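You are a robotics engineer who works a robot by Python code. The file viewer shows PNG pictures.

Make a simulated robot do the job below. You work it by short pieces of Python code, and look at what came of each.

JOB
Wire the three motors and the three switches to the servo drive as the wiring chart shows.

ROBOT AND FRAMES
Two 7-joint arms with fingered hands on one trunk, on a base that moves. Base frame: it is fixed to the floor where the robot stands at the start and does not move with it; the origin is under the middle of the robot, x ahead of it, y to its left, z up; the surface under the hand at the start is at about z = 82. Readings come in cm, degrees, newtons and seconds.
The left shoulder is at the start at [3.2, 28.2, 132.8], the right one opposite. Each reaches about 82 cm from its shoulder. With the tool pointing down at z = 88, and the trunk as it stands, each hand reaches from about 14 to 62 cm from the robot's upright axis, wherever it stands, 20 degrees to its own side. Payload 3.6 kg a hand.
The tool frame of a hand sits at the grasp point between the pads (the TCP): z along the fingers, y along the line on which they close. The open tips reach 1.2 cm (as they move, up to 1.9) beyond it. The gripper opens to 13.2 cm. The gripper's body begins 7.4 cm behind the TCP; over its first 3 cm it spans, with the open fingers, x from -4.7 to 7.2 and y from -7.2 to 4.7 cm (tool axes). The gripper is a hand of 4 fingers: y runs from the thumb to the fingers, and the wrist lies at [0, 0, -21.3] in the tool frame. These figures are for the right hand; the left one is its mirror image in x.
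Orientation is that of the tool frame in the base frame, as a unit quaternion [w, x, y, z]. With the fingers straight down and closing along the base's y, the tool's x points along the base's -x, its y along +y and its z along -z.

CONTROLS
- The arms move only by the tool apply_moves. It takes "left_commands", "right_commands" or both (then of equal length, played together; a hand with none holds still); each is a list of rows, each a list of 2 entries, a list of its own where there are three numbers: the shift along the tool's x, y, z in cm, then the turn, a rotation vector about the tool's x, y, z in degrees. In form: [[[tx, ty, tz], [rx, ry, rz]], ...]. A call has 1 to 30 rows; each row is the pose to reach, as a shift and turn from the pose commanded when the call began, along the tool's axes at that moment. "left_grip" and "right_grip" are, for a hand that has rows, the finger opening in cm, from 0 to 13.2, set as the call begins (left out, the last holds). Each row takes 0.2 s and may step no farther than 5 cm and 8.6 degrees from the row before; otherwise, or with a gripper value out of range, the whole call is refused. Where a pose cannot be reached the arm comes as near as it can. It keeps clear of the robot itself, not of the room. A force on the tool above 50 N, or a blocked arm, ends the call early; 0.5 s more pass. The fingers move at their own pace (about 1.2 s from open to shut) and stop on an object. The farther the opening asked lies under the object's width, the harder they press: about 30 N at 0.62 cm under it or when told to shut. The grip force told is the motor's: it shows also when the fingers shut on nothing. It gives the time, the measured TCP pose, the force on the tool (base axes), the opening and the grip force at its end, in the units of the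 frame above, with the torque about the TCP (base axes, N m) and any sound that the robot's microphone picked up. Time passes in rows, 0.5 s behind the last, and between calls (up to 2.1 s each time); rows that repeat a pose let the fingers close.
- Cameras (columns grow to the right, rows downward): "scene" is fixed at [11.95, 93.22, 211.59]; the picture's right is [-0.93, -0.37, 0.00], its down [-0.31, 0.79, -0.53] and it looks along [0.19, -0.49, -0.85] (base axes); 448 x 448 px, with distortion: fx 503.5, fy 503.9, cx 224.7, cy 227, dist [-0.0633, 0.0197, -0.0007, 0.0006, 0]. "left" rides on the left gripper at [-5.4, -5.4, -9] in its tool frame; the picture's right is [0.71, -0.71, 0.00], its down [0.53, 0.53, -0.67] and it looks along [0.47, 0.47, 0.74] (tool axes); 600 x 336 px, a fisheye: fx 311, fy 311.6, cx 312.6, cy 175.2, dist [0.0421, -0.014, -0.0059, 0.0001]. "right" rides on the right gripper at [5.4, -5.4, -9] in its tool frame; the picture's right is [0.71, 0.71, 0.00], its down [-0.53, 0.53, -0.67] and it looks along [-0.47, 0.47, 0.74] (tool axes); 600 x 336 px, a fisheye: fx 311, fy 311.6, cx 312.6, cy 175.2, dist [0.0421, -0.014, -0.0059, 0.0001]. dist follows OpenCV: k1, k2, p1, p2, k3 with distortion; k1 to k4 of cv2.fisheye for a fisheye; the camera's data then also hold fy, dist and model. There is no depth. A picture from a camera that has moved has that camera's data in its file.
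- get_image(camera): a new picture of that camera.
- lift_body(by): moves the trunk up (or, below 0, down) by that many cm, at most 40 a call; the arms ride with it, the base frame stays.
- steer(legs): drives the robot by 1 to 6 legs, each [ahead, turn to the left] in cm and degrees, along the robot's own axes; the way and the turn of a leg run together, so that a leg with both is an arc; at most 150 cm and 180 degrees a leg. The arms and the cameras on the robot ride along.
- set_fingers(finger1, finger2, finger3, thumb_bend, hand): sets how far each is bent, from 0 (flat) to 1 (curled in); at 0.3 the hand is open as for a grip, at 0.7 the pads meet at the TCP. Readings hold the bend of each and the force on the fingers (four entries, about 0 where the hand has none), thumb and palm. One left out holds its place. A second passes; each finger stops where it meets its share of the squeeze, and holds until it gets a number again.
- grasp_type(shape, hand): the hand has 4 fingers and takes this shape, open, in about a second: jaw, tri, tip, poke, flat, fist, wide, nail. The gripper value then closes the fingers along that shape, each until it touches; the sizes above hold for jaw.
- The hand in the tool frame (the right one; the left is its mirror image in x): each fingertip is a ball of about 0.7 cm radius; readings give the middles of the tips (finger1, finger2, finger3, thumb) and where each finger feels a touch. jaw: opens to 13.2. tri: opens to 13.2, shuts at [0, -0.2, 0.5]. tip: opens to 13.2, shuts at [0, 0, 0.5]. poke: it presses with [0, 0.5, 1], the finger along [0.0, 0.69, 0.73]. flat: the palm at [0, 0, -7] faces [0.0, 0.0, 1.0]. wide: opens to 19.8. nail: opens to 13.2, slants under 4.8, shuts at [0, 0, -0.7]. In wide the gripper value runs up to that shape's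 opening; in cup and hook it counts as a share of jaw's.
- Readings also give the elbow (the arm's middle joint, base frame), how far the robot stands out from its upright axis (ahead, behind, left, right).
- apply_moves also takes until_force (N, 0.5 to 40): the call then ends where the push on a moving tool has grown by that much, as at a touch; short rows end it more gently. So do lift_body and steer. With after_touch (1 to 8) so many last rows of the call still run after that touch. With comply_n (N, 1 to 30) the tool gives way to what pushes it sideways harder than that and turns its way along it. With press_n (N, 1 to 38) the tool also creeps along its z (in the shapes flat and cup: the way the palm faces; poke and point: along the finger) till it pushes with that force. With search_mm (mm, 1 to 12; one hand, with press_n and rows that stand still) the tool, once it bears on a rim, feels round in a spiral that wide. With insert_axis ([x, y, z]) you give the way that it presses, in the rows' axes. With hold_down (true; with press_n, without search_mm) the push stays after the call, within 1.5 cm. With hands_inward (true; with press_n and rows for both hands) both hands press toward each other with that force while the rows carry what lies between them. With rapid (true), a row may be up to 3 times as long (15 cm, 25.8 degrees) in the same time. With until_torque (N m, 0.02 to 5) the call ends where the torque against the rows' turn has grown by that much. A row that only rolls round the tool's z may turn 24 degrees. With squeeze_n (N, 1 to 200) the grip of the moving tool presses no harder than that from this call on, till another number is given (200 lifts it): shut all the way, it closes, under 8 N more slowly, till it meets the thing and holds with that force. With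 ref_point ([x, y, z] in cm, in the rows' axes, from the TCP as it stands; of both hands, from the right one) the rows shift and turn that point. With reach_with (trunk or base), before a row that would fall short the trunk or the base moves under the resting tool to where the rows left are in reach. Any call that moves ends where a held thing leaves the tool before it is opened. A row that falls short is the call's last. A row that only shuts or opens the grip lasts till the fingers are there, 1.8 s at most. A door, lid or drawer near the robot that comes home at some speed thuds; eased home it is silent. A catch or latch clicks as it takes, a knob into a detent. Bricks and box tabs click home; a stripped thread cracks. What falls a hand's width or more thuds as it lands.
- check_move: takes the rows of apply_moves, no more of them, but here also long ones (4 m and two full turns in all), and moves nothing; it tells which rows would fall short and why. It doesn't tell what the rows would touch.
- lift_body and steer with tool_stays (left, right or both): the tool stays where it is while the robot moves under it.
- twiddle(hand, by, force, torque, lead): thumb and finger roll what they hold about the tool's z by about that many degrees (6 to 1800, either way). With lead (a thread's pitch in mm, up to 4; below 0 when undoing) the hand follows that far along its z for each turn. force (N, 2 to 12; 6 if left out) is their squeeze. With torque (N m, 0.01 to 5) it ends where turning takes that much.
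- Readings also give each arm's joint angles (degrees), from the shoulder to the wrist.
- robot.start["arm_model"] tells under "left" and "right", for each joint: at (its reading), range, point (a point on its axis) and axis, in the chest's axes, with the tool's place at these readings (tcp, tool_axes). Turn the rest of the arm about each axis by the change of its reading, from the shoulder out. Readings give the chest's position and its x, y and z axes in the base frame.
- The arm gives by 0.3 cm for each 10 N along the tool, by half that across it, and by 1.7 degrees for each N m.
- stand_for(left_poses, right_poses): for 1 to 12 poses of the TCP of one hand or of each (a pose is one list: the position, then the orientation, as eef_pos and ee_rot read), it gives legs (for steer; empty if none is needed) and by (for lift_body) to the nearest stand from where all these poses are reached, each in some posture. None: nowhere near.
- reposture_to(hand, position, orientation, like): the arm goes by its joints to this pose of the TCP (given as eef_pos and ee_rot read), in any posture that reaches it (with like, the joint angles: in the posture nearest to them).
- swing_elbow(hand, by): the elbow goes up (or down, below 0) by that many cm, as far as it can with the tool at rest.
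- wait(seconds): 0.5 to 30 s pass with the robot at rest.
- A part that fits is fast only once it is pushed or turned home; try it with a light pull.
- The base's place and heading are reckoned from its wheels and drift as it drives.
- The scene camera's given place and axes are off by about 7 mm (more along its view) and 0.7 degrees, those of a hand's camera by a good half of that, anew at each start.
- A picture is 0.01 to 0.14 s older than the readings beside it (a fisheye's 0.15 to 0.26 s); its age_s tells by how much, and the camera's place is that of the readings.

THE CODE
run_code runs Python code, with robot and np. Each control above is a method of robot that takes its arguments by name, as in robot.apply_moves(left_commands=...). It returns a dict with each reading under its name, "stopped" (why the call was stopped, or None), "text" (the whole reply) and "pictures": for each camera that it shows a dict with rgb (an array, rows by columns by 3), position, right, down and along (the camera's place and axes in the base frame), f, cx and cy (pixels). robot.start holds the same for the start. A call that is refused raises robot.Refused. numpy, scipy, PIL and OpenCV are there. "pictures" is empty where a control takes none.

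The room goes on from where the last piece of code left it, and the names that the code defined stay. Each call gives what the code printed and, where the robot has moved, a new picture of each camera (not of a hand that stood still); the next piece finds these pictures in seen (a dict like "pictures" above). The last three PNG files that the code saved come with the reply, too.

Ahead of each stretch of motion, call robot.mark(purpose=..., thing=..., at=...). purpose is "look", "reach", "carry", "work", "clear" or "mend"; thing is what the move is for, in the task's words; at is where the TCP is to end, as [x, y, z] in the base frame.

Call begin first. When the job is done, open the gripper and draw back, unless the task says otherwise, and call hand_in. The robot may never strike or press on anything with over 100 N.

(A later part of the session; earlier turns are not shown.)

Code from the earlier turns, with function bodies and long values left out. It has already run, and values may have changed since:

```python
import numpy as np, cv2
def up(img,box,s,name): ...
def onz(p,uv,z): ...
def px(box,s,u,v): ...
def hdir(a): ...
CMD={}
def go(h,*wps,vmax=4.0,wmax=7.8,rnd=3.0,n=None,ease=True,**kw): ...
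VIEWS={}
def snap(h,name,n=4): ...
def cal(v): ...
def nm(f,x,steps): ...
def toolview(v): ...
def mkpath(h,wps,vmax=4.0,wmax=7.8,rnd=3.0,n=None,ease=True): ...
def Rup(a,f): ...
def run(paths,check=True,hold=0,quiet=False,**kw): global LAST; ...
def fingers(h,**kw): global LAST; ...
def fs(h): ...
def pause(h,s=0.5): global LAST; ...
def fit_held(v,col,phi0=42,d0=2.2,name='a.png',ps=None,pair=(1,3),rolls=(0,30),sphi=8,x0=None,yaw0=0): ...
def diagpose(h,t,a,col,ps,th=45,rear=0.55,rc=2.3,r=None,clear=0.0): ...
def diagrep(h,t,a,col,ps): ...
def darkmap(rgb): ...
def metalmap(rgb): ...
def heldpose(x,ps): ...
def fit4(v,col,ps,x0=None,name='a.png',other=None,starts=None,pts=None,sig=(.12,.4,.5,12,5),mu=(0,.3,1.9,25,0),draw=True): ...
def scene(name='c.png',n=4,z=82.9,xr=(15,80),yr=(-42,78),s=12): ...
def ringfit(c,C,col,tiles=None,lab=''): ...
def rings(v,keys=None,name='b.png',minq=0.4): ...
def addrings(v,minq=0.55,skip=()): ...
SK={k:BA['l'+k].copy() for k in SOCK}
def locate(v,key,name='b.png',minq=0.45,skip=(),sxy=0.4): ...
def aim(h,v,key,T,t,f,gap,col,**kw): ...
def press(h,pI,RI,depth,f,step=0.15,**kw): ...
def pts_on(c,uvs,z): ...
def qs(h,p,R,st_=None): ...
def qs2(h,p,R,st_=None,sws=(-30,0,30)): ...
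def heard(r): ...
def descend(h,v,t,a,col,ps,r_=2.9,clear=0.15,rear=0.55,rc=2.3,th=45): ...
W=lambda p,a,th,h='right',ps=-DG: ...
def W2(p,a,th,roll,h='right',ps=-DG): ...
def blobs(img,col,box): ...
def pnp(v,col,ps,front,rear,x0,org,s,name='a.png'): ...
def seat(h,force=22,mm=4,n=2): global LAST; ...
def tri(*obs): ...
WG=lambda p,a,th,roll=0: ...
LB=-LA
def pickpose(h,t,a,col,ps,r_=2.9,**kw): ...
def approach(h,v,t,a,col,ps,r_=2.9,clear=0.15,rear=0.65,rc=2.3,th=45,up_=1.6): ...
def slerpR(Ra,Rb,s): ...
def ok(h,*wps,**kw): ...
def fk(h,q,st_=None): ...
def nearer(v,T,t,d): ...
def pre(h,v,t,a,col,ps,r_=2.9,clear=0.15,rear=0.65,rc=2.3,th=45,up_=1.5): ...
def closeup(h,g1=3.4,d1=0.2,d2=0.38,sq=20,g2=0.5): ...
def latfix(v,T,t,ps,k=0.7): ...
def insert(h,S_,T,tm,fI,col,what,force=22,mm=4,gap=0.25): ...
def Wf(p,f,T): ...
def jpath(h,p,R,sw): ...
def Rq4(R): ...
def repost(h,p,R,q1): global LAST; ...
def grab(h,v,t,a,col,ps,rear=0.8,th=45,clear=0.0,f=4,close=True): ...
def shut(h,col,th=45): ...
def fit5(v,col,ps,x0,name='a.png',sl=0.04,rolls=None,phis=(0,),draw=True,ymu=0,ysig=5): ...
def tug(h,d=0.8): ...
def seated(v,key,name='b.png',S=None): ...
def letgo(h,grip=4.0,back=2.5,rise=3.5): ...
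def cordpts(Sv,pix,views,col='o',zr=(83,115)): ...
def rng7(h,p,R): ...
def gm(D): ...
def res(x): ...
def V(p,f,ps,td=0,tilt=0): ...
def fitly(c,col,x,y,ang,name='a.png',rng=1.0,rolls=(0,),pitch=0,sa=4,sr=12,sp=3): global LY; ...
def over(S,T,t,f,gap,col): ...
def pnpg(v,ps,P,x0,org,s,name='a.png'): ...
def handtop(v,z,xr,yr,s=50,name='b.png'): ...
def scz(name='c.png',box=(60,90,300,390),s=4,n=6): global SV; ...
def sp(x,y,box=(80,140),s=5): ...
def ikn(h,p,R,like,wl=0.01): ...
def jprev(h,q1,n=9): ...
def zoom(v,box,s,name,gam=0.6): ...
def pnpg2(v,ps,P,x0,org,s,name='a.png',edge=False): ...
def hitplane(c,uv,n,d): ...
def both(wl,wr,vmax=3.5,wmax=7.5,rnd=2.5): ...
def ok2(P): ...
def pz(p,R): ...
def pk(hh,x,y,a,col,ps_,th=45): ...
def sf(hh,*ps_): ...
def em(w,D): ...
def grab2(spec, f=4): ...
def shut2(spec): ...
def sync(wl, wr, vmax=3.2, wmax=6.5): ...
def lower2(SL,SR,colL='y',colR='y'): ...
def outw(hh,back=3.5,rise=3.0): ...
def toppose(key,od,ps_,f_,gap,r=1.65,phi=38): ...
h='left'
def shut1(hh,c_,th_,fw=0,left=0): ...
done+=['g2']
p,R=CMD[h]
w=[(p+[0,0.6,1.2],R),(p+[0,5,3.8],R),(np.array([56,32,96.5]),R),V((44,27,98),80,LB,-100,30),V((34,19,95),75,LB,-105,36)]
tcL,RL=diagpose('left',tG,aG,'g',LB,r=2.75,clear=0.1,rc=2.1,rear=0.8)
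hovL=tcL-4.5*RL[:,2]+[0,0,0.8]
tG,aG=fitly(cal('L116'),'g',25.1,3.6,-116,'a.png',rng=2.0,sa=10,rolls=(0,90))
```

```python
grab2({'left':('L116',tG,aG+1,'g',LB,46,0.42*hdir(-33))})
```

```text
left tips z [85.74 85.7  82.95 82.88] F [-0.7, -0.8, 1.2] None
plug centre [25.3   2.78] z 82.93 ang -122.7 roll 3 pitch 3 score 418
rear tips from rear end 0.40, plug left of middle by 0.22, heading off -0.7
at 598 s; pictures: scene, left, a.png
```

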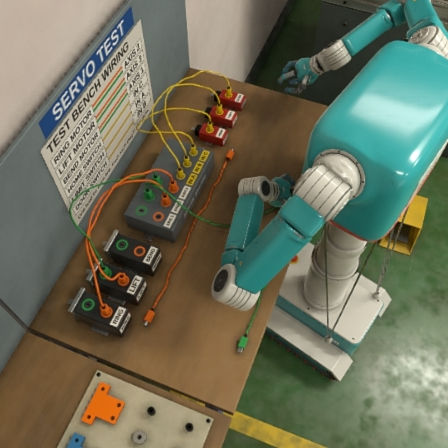

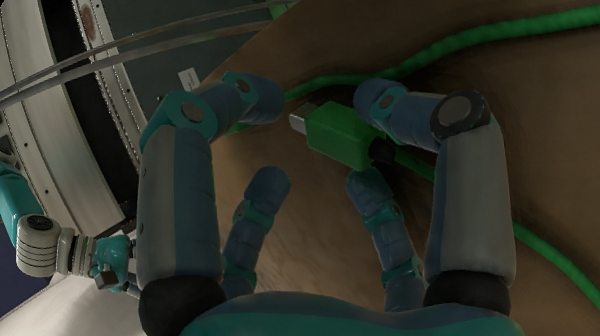

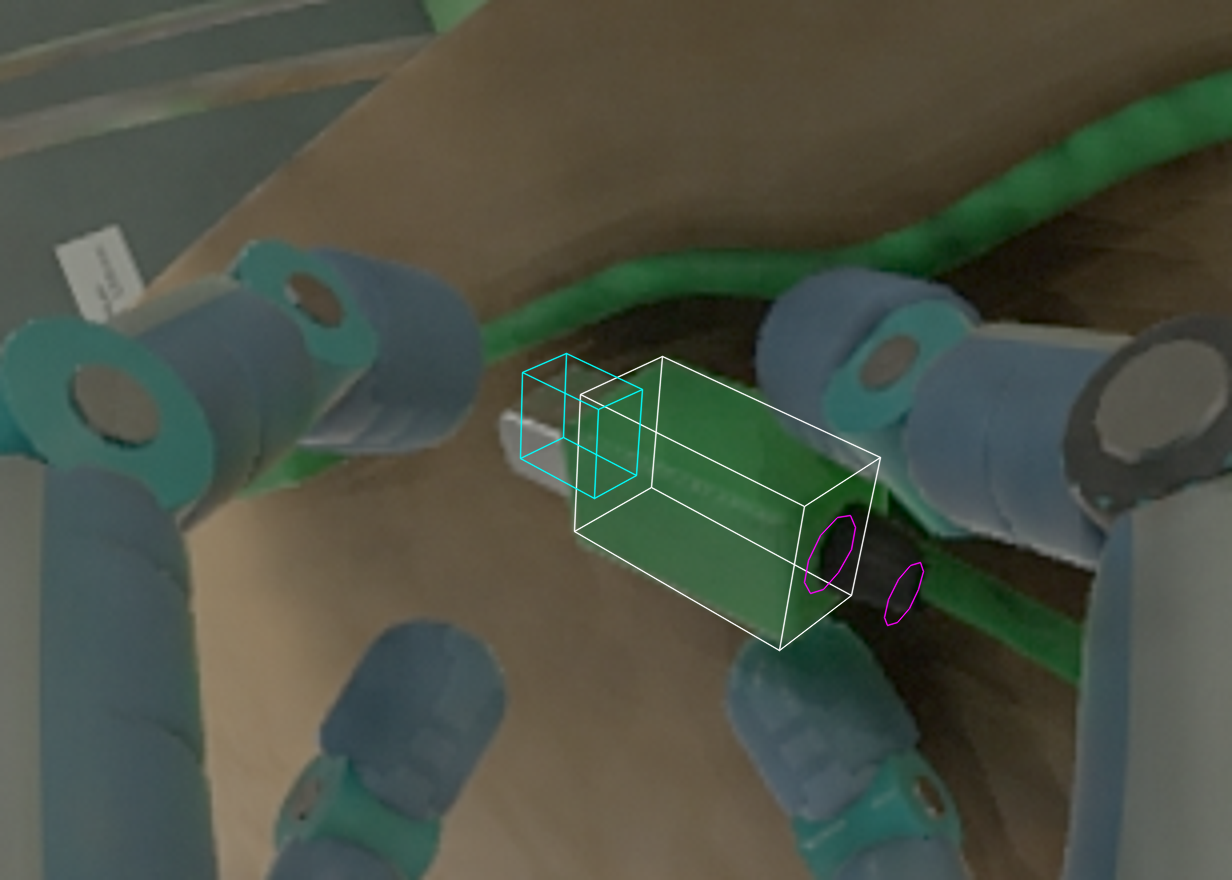

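```python
snap(h,'L117',4)
for ro in (-60,-30,0,30,60,90):
    t2,a2=fitly(cal('L117'),'g',25.3,2.9,-122,'a.png',rolls=(ro,),sr=15,rng=0.5)
t2,a2=fitly(cal('L117'),'g',25.3,2.9,-122,'a.png',rolls=(-60,-30,0,30,60,90),sr=15,rng=0.5); diagrep(h,t2,a2,'g',LB)
zoom('L117',(275,70,425,200),7,'b.png',gam=0.55); fs(h)
```

```text
plug centre [25.21  3.14] z 83.17 ang -124.4 roll -89 pitch 4 score 431
plug centre [25.27  2.82] z 83.03 ang -120.6 roll -9 pitch 4 score 419
plug centre [25.27  2.78] z 82.93 ang -123.5 roll 4 pitch 3 score 418
plug centre [25.24  3.1 ] z 83.13 ang -124.6 roll 17 pitch 4 score 418
plug centre [25.21  3.29] z 83.29 ang -121.5 roll 70 pitch 4 score 429
plug centre [25.2   3.21] z 83.19 ang -123.1 roll 84 pitch 4 score 433
plug centre [25.2   3.21] z 83.19 ang -123.1 roll 84 pitch 4 score 433
rear tips from rear end 0.71, plug left of middle by -0.09, heading off -1.0
t 598.0 bend [0.57, 0.57, 0.58, 0.58] ff [0.1, 0.1, 0.0, 0.0, 0.7, 0.0] tips [[-2.76, -0.02, 0.5], [-0.04, 2.63, 0.49], [2.71, -0.01, 0.49], [-0.03, -2.7, 0.64]] touch [None, None, None, [0.34, -2.83, 1.28]] F [-0.7, -0.8, 1.2]
at 598 s; pictures: a.png, b.png
```

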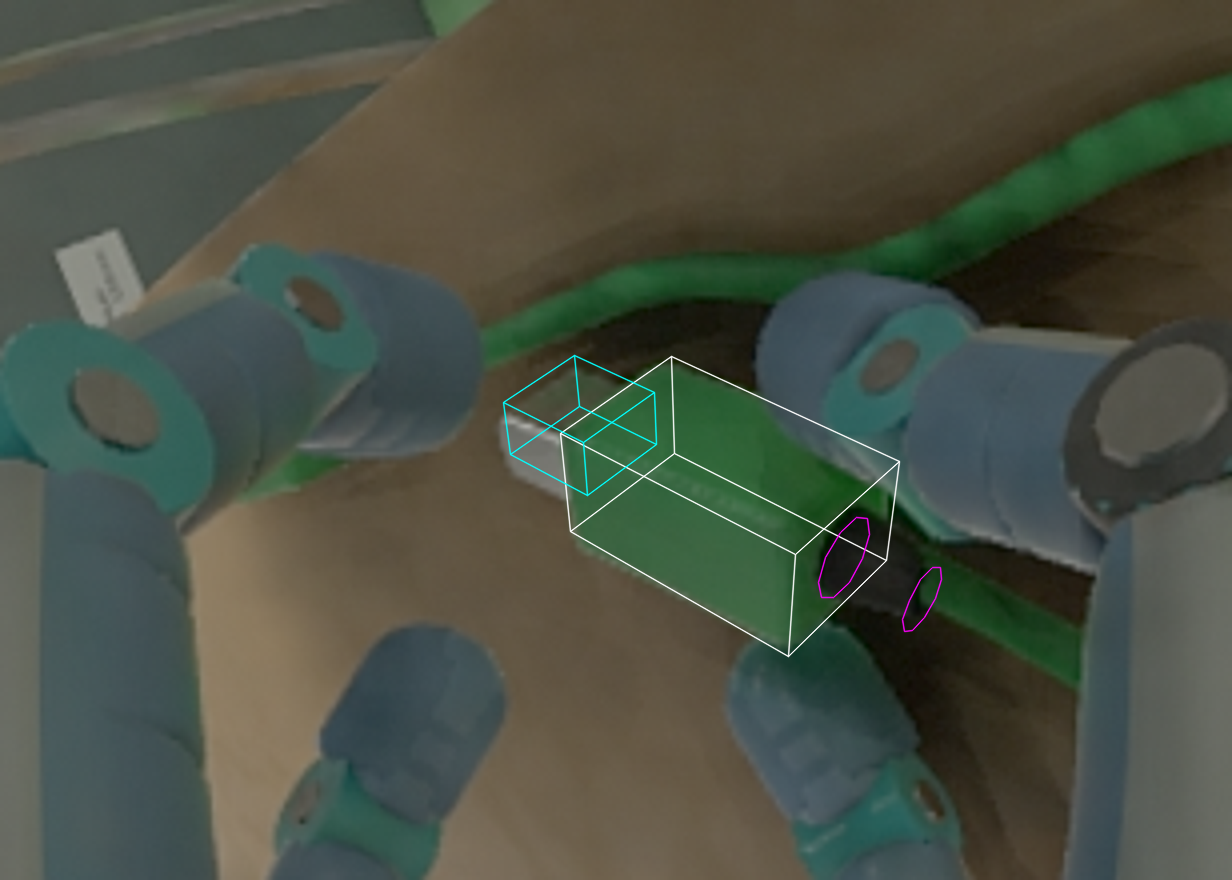

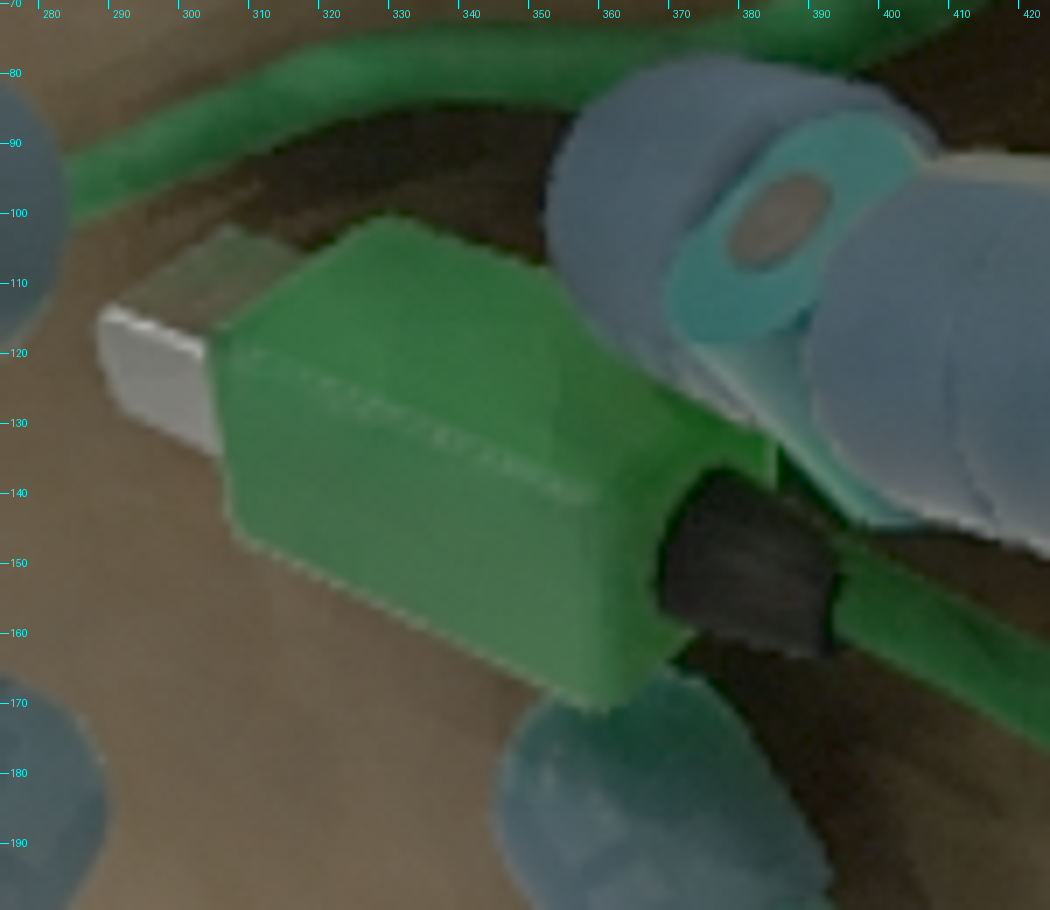

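```python
shut1(h,'g',46,0.0,-0.05)
robot.mark(purpose='carry',thing='green lead from AXIS 2 to the RING motor',at=[62,59.5,94])
p,R=CMD[h]
r=go(h,(p+[1.0,0.8,5.0],R),vmax=1.8); fs(h)
snap(h,'L118',4); T,tt,xh=fit5('L118','g',LB,[0,0.9,1.8,3.8,0,4.5],phis=(-8,0,8),rolls=(0,-8,8)); zoom('L118',(275,75,395,195),9,'b.png',gam=0.5)
```

```text
t 598.9 bend [0.61, 0.61, 0.62, 0.61] ff [0.0, 0.0, 0.5, 0.1, 1.5, 0.0] tips [[-2.18, 0.02, 0.48], [-0.01, 2.1, 0.47], [2.09, 0.0, 0.47], [-0.04, -2.09, 0.39]] touch [None, None, [2.5, -0.46, 0.87], [0.37, -2.21, 1.04]] F [0.2, 0.3, 1.7]
t 599.6 bend [0.7, 0.68, 0.64, 0.63] ff [5.5, 6.9, 9.8, 0.0, 10.1, 0.0] tips [[-0.95, -0.02, 0.21], [0.04, 1.26, 0.31], [1.72, -0.03, 0.47], [0.06, -1.72, 0.54]] touch [[-0.9, -0.27, 1.02], [0.24, 0.99, 1.15], [1.33, -0.33, 0.48], [0.33, -1.37, 0.52]] F [0.2, -0.1, 2.6]
left at [26.15  4.2  89.17] err [-0.15  0.02 -0.  ] ang 0.11 F [1.1, -0.1, -0.2] elbow [29.47, 45.47, 100.94] q [14.3, 46.8, -49.2, 135.6, 70.0, -65.1, 3.4]
t 601.5 bend [0.72, 0.72, 0.64, 0.63] ff [0.0, 7.8, 16.4, 0.0, 13.8, 0.1] tips [[-0.72, 0.06, 0.0], [0.02, 0.64, 0.03], [1.82, 0.01, 0.49], [-0.04, -1.51, 0.3]] touch [None, [0.0, 0.31, 0.28], [1.47, -0.2, 0.4], [0.3, -1.33, 0.38]] F [1.1, -0.1, -0.2]
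held: phi 17.3 yaw 1.5 roll 93 score 112 pinch lat 0.00 norm -0.01 behind front 2.11 tip [ 0.12 -0.11  3.55]
at 601 s; pictures: scene, left, a.png, b.png
```

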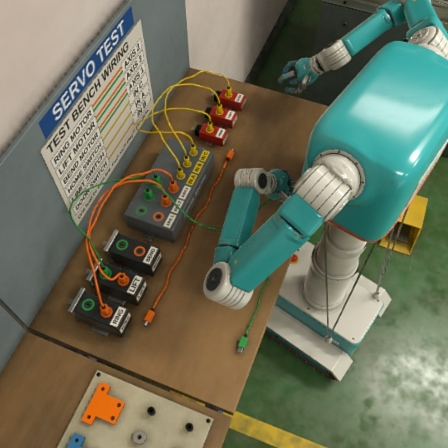

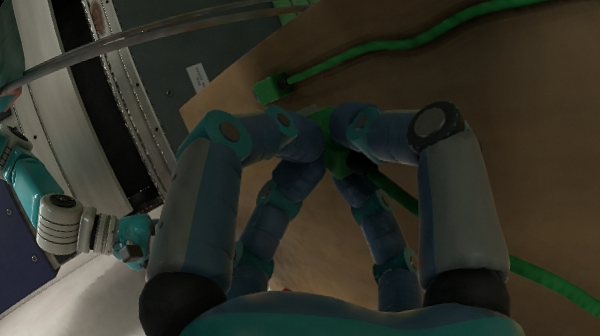

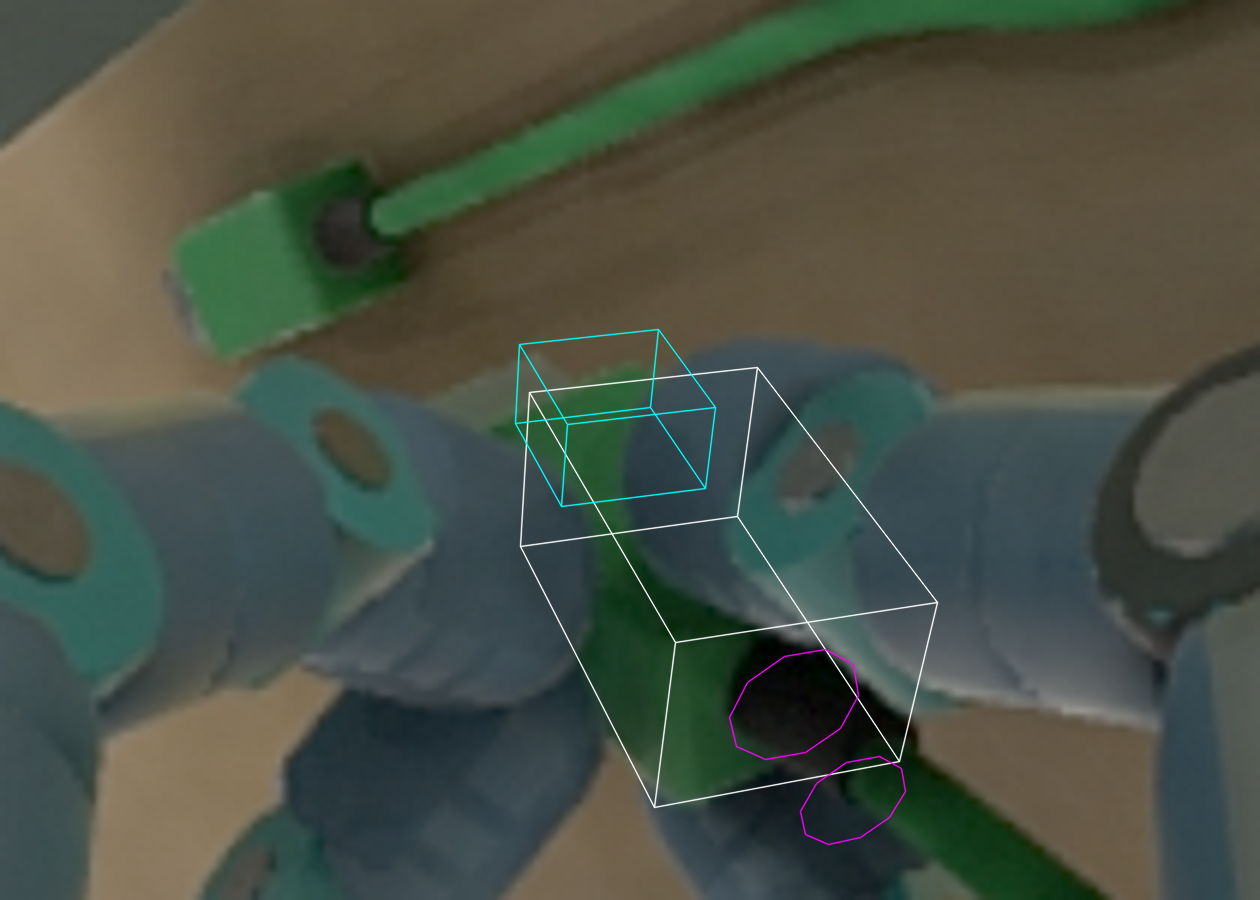

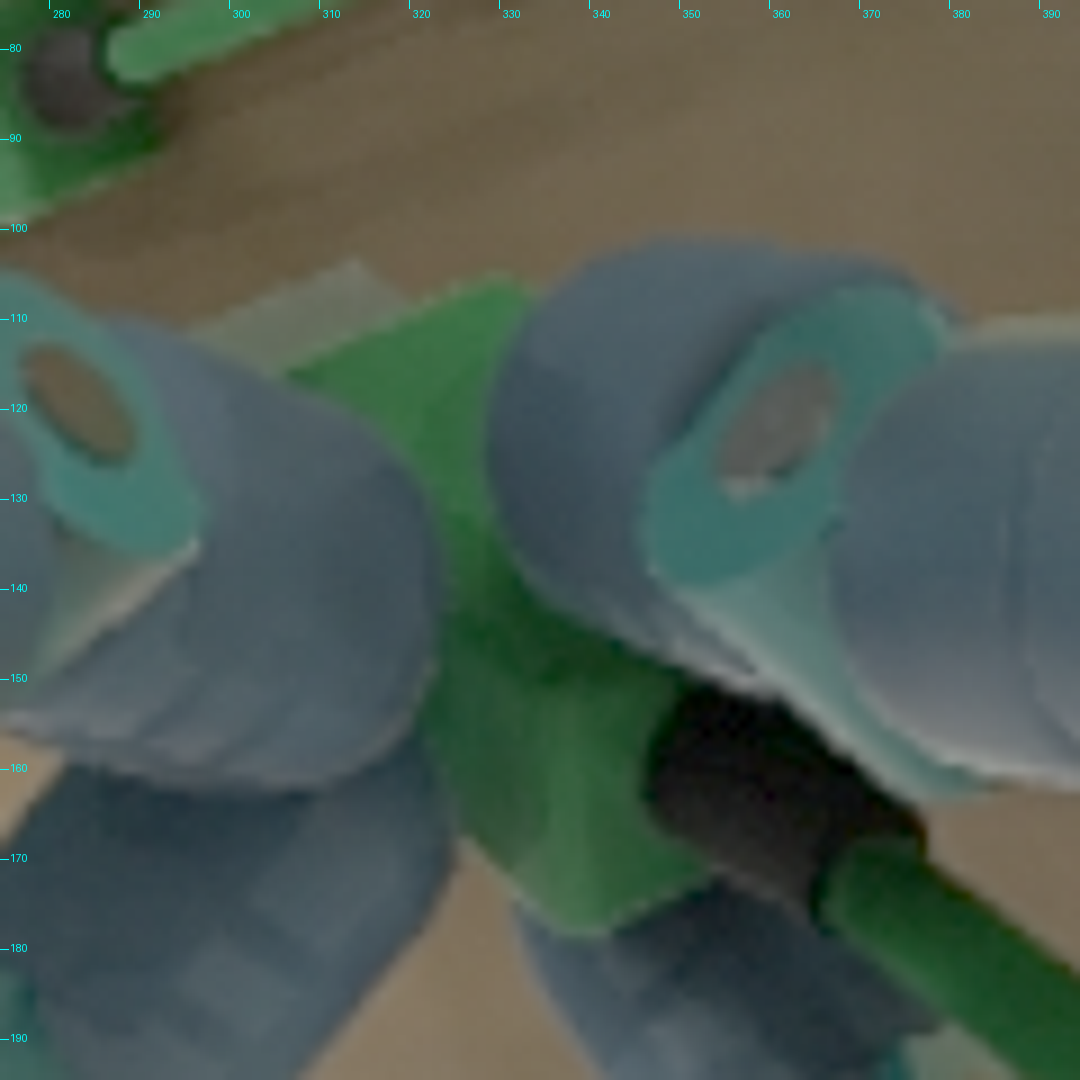

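```python
P_={'pbn':(352,255),'fbn':(505,268),'rtn':(560,668),'rtf':(580,945),'boot':(875,880)}
T,tt,xh=pnpg2('L118',LB,P_,[0,0.9,1.8,3.3,0,0],(275,75),9,'a.png',edge=True)
tp=VIEWS['L118']['tips']; m=tp[np.argsort(tp@LB)[:2]].mean(0); print('behind front',(tt-m)@T[:,2],'norm',(tt-m)@T[:,0],(tt-m)@T[:,1])
for k_ in ('gR',):
    for D in (0,):
        print(rng7(h,*over(SK[k_],T,tt,0,0,'g')))
```

```text
res [-1.   0.2  1.6  0.1  0.4  1.5 -1.4 -0.4  0.5 -1.8  0.2 -0.7 -0.5] phi 31.5 yaw -2.8 roll -2.2
tip [-0.36  0.73  3.42]
behind front 2.3921627476727103 norm -0.06010479223972667 -0.013279090345582896
d49 sw -40..50 j7 -147..-132
at 601 s; pictures: a.png
```

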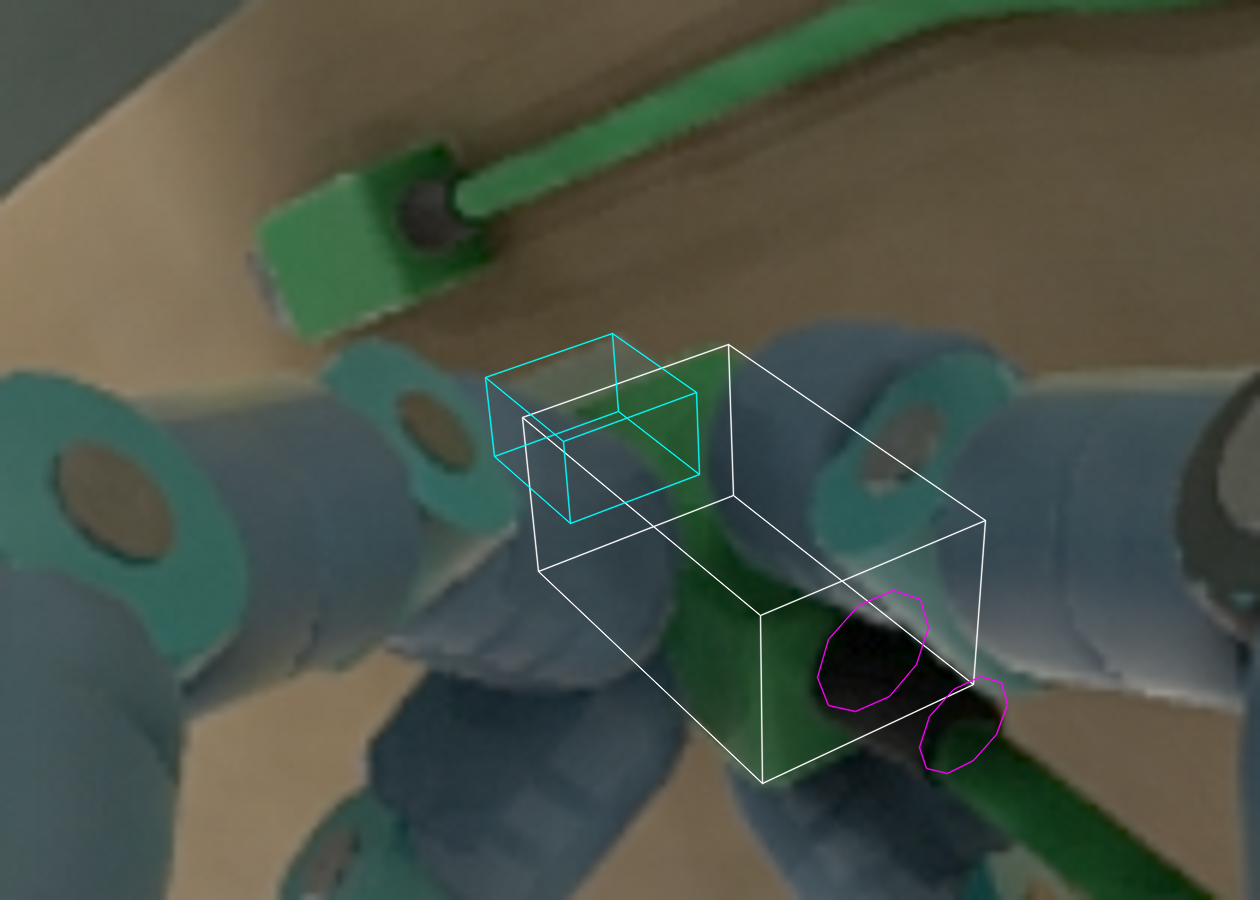

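```python
f=0; od=np.array([0.0,0.0,-0.05]); pE,RE=over(SK['gR']+od,T,tt,f,2.0,'g'); print(pE)
w=[V((37,12,97),50,LB,-130,18),V((43,28,102),35,LB),V((45,46,102),20,LB,20,8),Wf((49,58,100),8,T)]
w2=[(np.array([56,62.5,96.8]),RE),(np.array([62.8,62.5,96]),RE),(pE+[0.6,0.5,0.9],RE),(pE,RE)]
print(ok(h,*w)); print(ok(h,*w,*w2))
for x in w+w2: print(x[0],rng7(h,*x))
```

```text
[62.32152002 59.55706653 94.17414571]
every row is in reach
every row is in reach
[37. 12. 97.] d28 sw -40..50 j7 -9..7
[ 43.  28. 102.] d28 sw -20..50 j7 -39..-28
[ 45.  46. 102.] d32 sw -10..80 j7 -123..-80
[ 49.  58. 100.] d37 sw -40..80 j7 -135..96
[56.  62.5 96.8] d46 sw -40..80 j7 -158..145
[62.8 62.5 96. ] d51 sw -40..40 j7 -151..-141
[62.92152002 60.05706653 95.07414571] d50 sw -40..40 j7 -146..-134
[62.32152002 59.55706653 94.17414571] d49 sw -40..40 j7 -146..-132
at 601 s; pictures: scene
```

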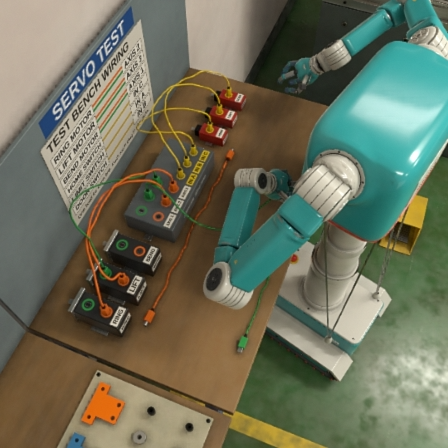

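```python
w[-1]=Wf((48,55,100.5),10,T)
r=go(h,*w,vmax=3.2,wmax=6,rnd=3); fs(h); snap(h,'L119',3); scz(box=(40,120,300,400),s=3); up(VIEWS['L119']['rgb'],(0,0,600,336),2,'b.png')
```

```text
left at [ 48.08  55.01 100.41] err [ 0.08  0.01 -0.09] ang 0.08 F [0.8, 0.6, -0.7] elbow [18.76, 52.62, 141.26] q [25.2, 133.4, -75.5, 124.4, 57.7, -10.8, -70.5]
t 606.6 bend [0.72, 0.73, 0.65, 0.63] ff [0.0, 0.0, 16.4, 0.1, 15.8, 0.0] tips [[-0.69, -0.02, -0.1], [0.01, 0.46, -0.08], [1.72, 0.03, 0.43], [-0.03, -1.57, 0.43]] touch [None, None, [1.38, -0.32, 0.52], [0.34, -1.38, 0.42]] F [0.8, 0.6, -0.7]
at 607 s; pictures: scene, left, c.png, b.png
```

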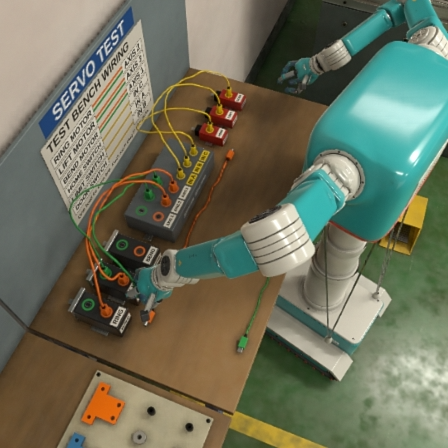

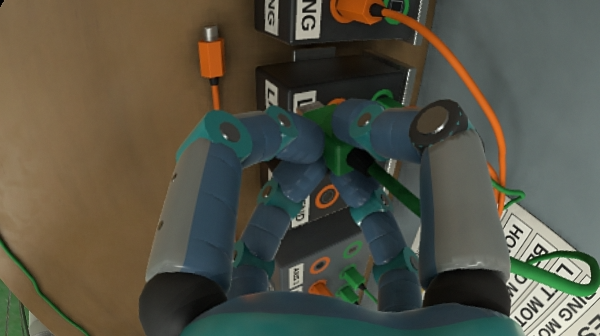

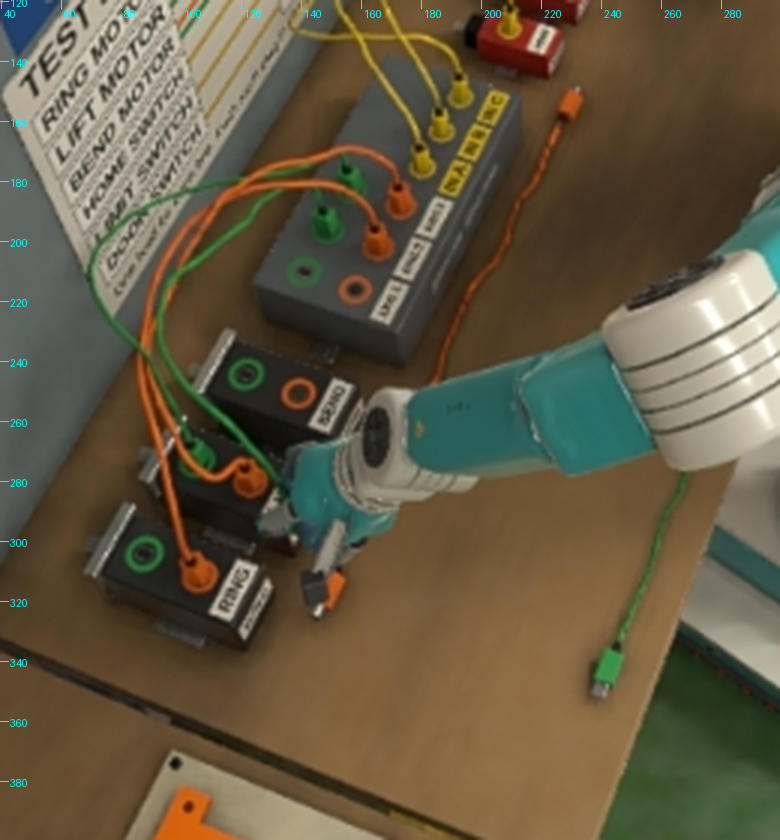

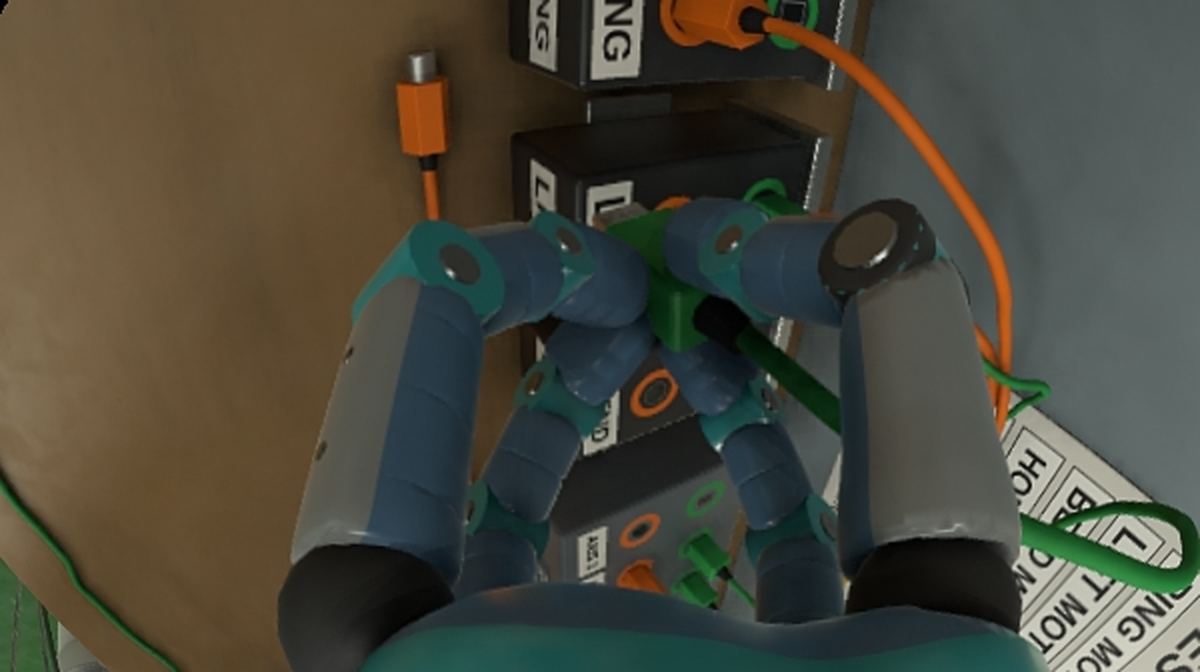

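```python
w2=[(np.array([55,62.3,97.3]),RE),(np.array([62.8,62.5,96]),RE),(pE+[0.6,0.5,0.9],RE),(pE,RE)]
print(ok(h,*w2)); r=go(h,*w2,vmax=2.2,wmax=6,rnd=1.5,hold=1); fs(h)
snap(h,'L120'); zoom('L120',(255,65,395,195),8,'a.png',gam=0.5); scz(box=(40,120,300,400),s=3); up(VIEWS['L120']['rgb'],(0,0,600,336),2,'b.png')
```

```text
every row is in reach
left at [62.39 59.37 94.33] err [ 0.07 -0.19  0.16] ang 0.14 F [-0.2, 0.8, 2.7] elbow [25.4, 57.44, 125.63] q [-4.9, 98.4, -24.0, 83.4, -82.1, 31.0, 48.4]
t 611.0 bend [0.73, 0.73, 0.65, 0.63] ff [0.1, 0.0, 22.4, 0.1, 22.7, 0.0] tips [[-0.56, 0.07, -0.08], [-0.03, 0.37, -0.03], [1.72, 0.03, 0.43], [0.02, -1.49, 0.41]] touch [None, None, [1.42, -0.24, 0.54], [0.27, -1.3, 0.33]] F [-0.2, 0.8, 2.7]
at 611 s; pictures: scene, left, a.png, c.png, b.png
```

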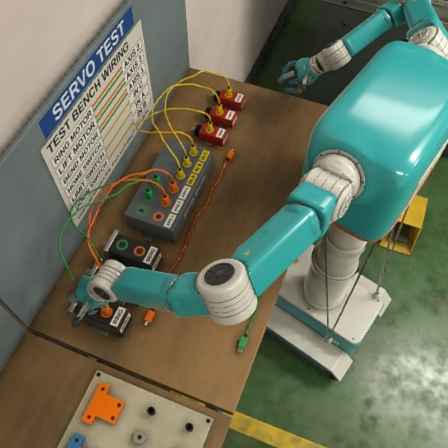

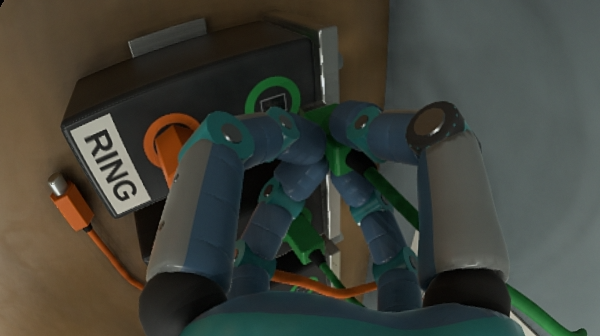

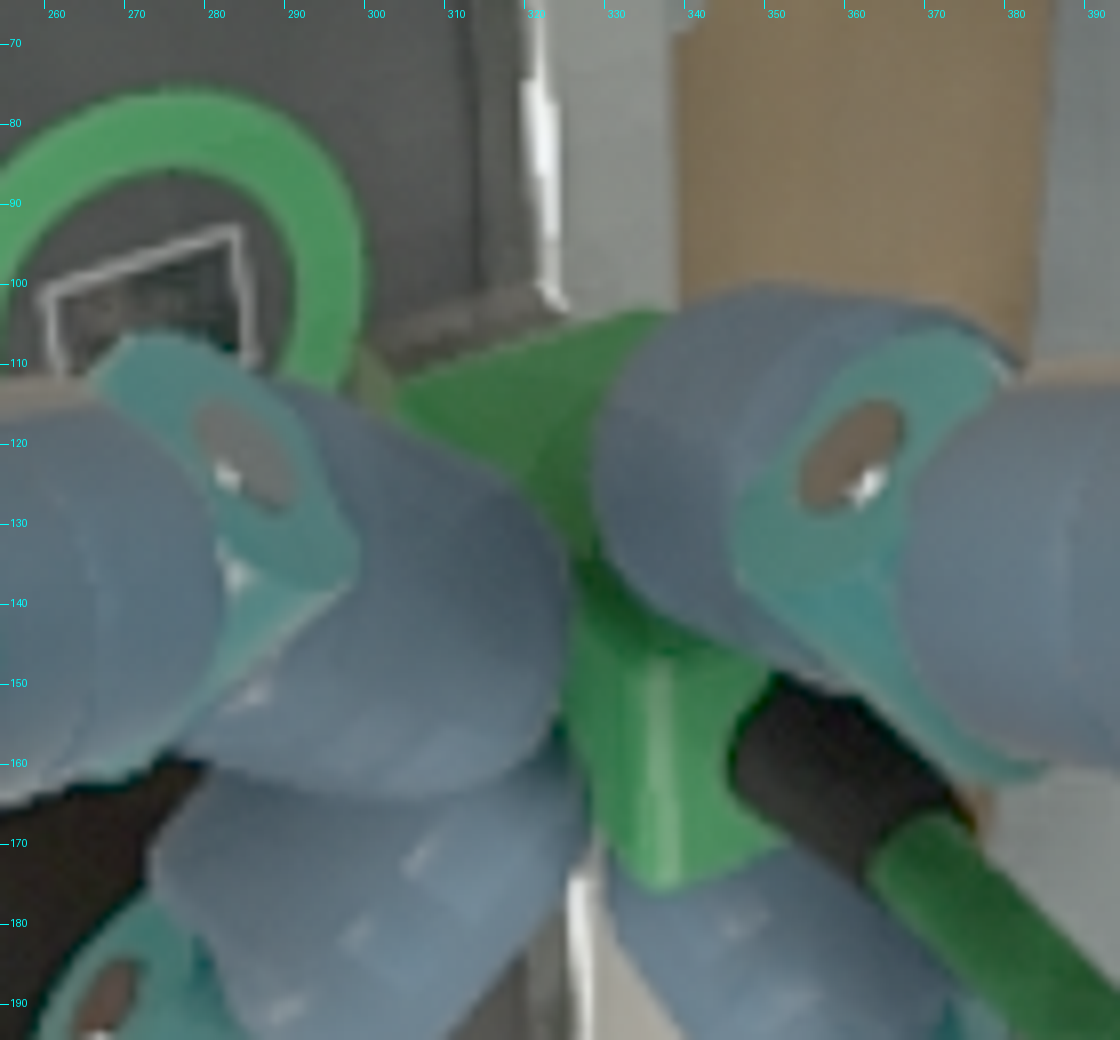

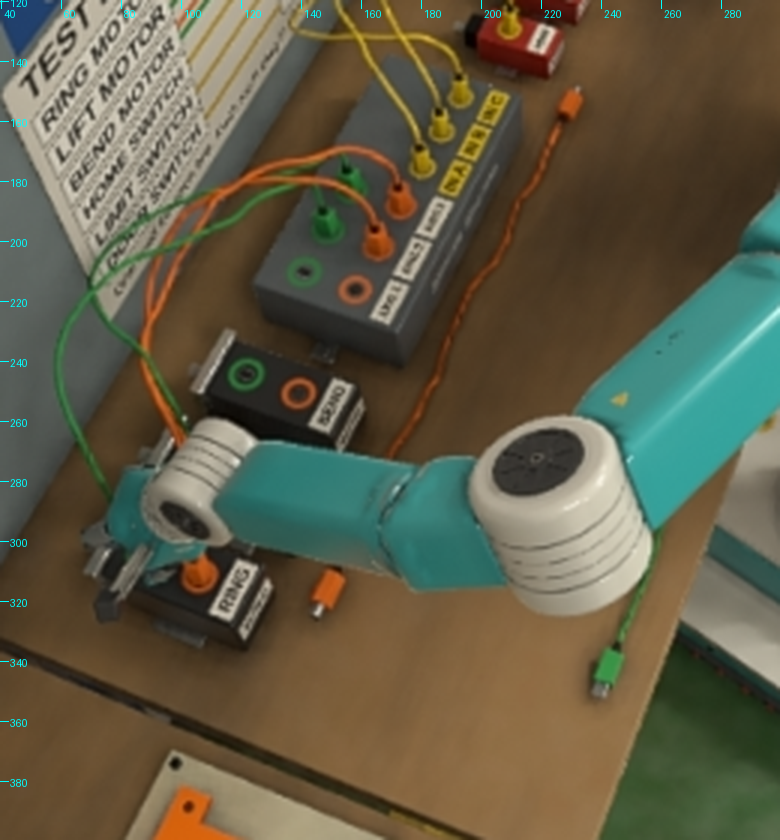

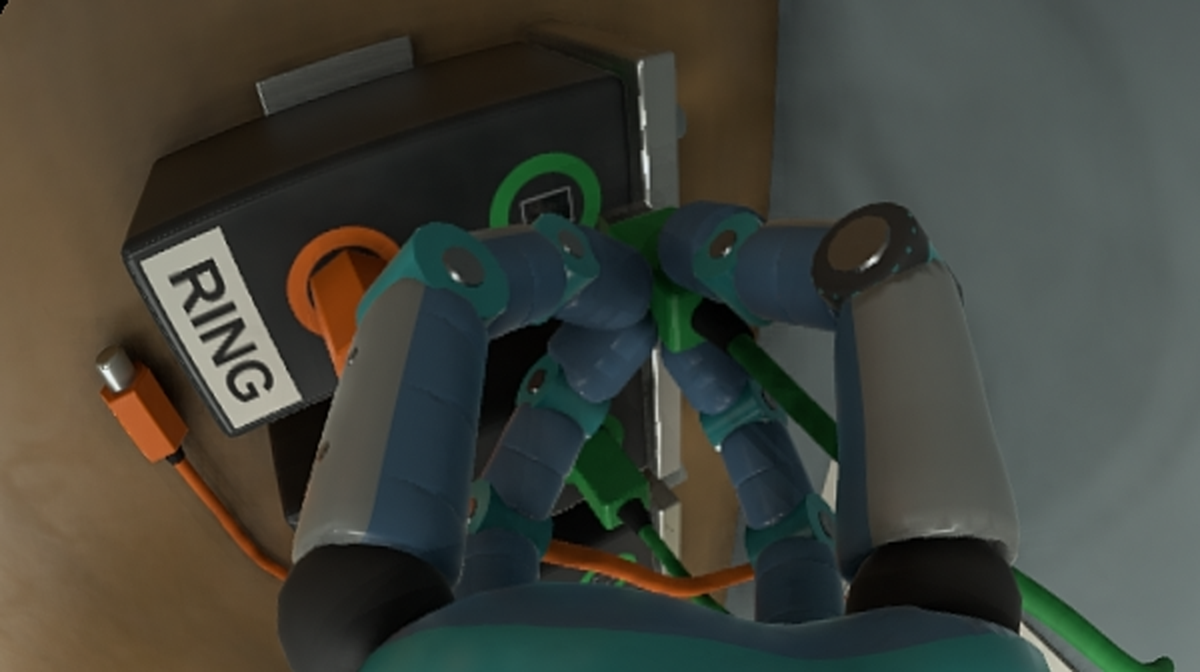

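```python
P_={'pbn':(525,283),'ptn':(350,338),'fbn':(660,303),'ftn':(395,392),'rtn':(657,655),'rtf':(662,895),'boot':(920,852)}
T,tt,xh=pnpg2('L120',LB,P_,xh,(255,65),8,'a.png',edge=True)
p,R,S_=aim(h,'L120','gR',T,tt,f,0.4,'g',skip=done,minq=0.4)
cc=cal('L120'); q4=np.array([onz(cc,px((255,65),8,*u),S_[2]) for u in [(45,295),(235,230),(250,365),(60,378)]]); print(q4.round(2),S_.round(2), np.degrees(np.arctan2(*(q4[1]-q4[0])[[1,0]])))
print(p,np.degrees(np.arctan2(R[1,2],R[0,2])))
```

```text
res [-0.1  0.5  0.1 -0.3  1.4  0.3 -1.5 -0.6  0.1  1.2 -0.5 -0.2  0.8 -1.5
 -0.3 -0.6 -0.5] phi 26.6 yaw -2.2 roll -1.8
tip [-0.12  0.49  3.73]
gR off [-0.55 -0.44  0.  ] r 1.608 1.095 q 0.60
shift [-0.51 -0.48 -0.08] cost 1.7
tip - socket [1.02 0.28 2.09] tilt 4.8 [4.8 0.4]
[[62.32 59.32 88.66]
 [63.71 59.34 88.66]
 [63.69 58.31 88.66]
 [62.32 58.7  88.66]] [62.87 59.13 88.66] 0.7766781452877595
[61.59067188 59.28708006 92.59912666] 2.909868294692586
at 611 s; pictures: a.png, b.png
```

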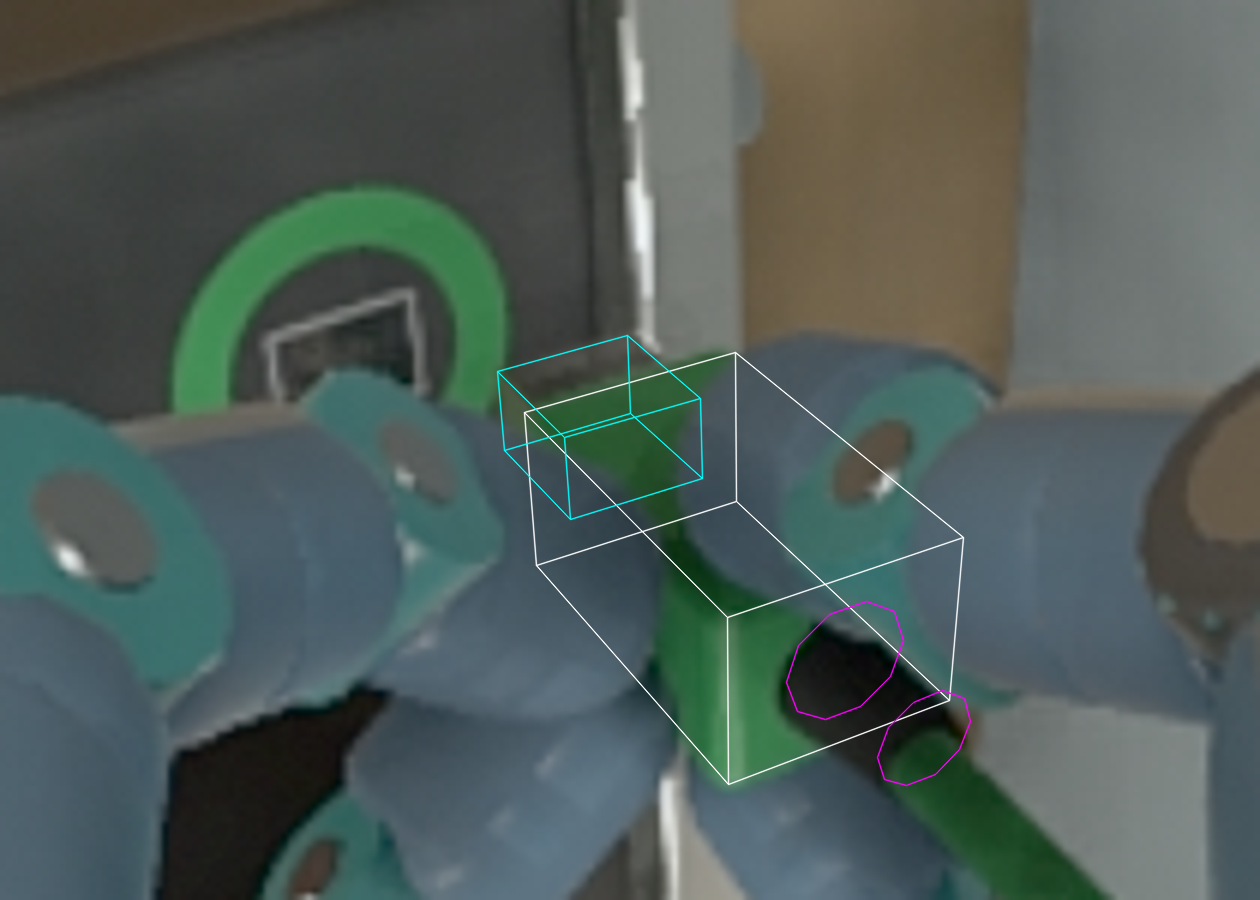

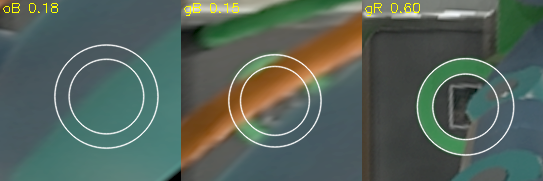

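```python
S_2=S_+[0.05,-0.06,0.05]
pI,RI=over(S_2,T,tt,f,0.3,'g')
robot.mark(purpose='work',thing='green plug into the RING motor',at=(pI-[0,0,1.5]).round(1).tolist())
r=go(h,(pI+[0,0,0.6],RI),(pI,RI),vmax=0.8,wmax=3,rnd=0.3); fs(h)
snap(h,'L121',2); zoom('L121',(255,65,395,195),8,'a.png',gam=0.5)
```

```text
left at [61.78 59.3  92.84] err [0.14 0.07 0.29] ang 0.27 F [1.1, 0.8, 5.9] elbow [25.75, 57.61, 123.72] q [-0.8, 95.5, -25.6, 81.5, -83.6, 37.7, 48.3]
t 612.4 bend [0.73, 0.74, 0.65, 0.63] ff [0.0, 0.1, 22.8, 0.0, 23.3, 0.0] tips [[-0.56, 0.07, -0.08], [-0.03, 0.37, -0.03], [1.72, 0.03, 0.43], [0.02, -1.49, 0.41]] touch [None, None, [1.39, -0.15, 0.48], [0.37, -1.26, 0.39]] F [1.1, 0.8, 5.9]
at 612 s; pictures: scene, left, a.png
```

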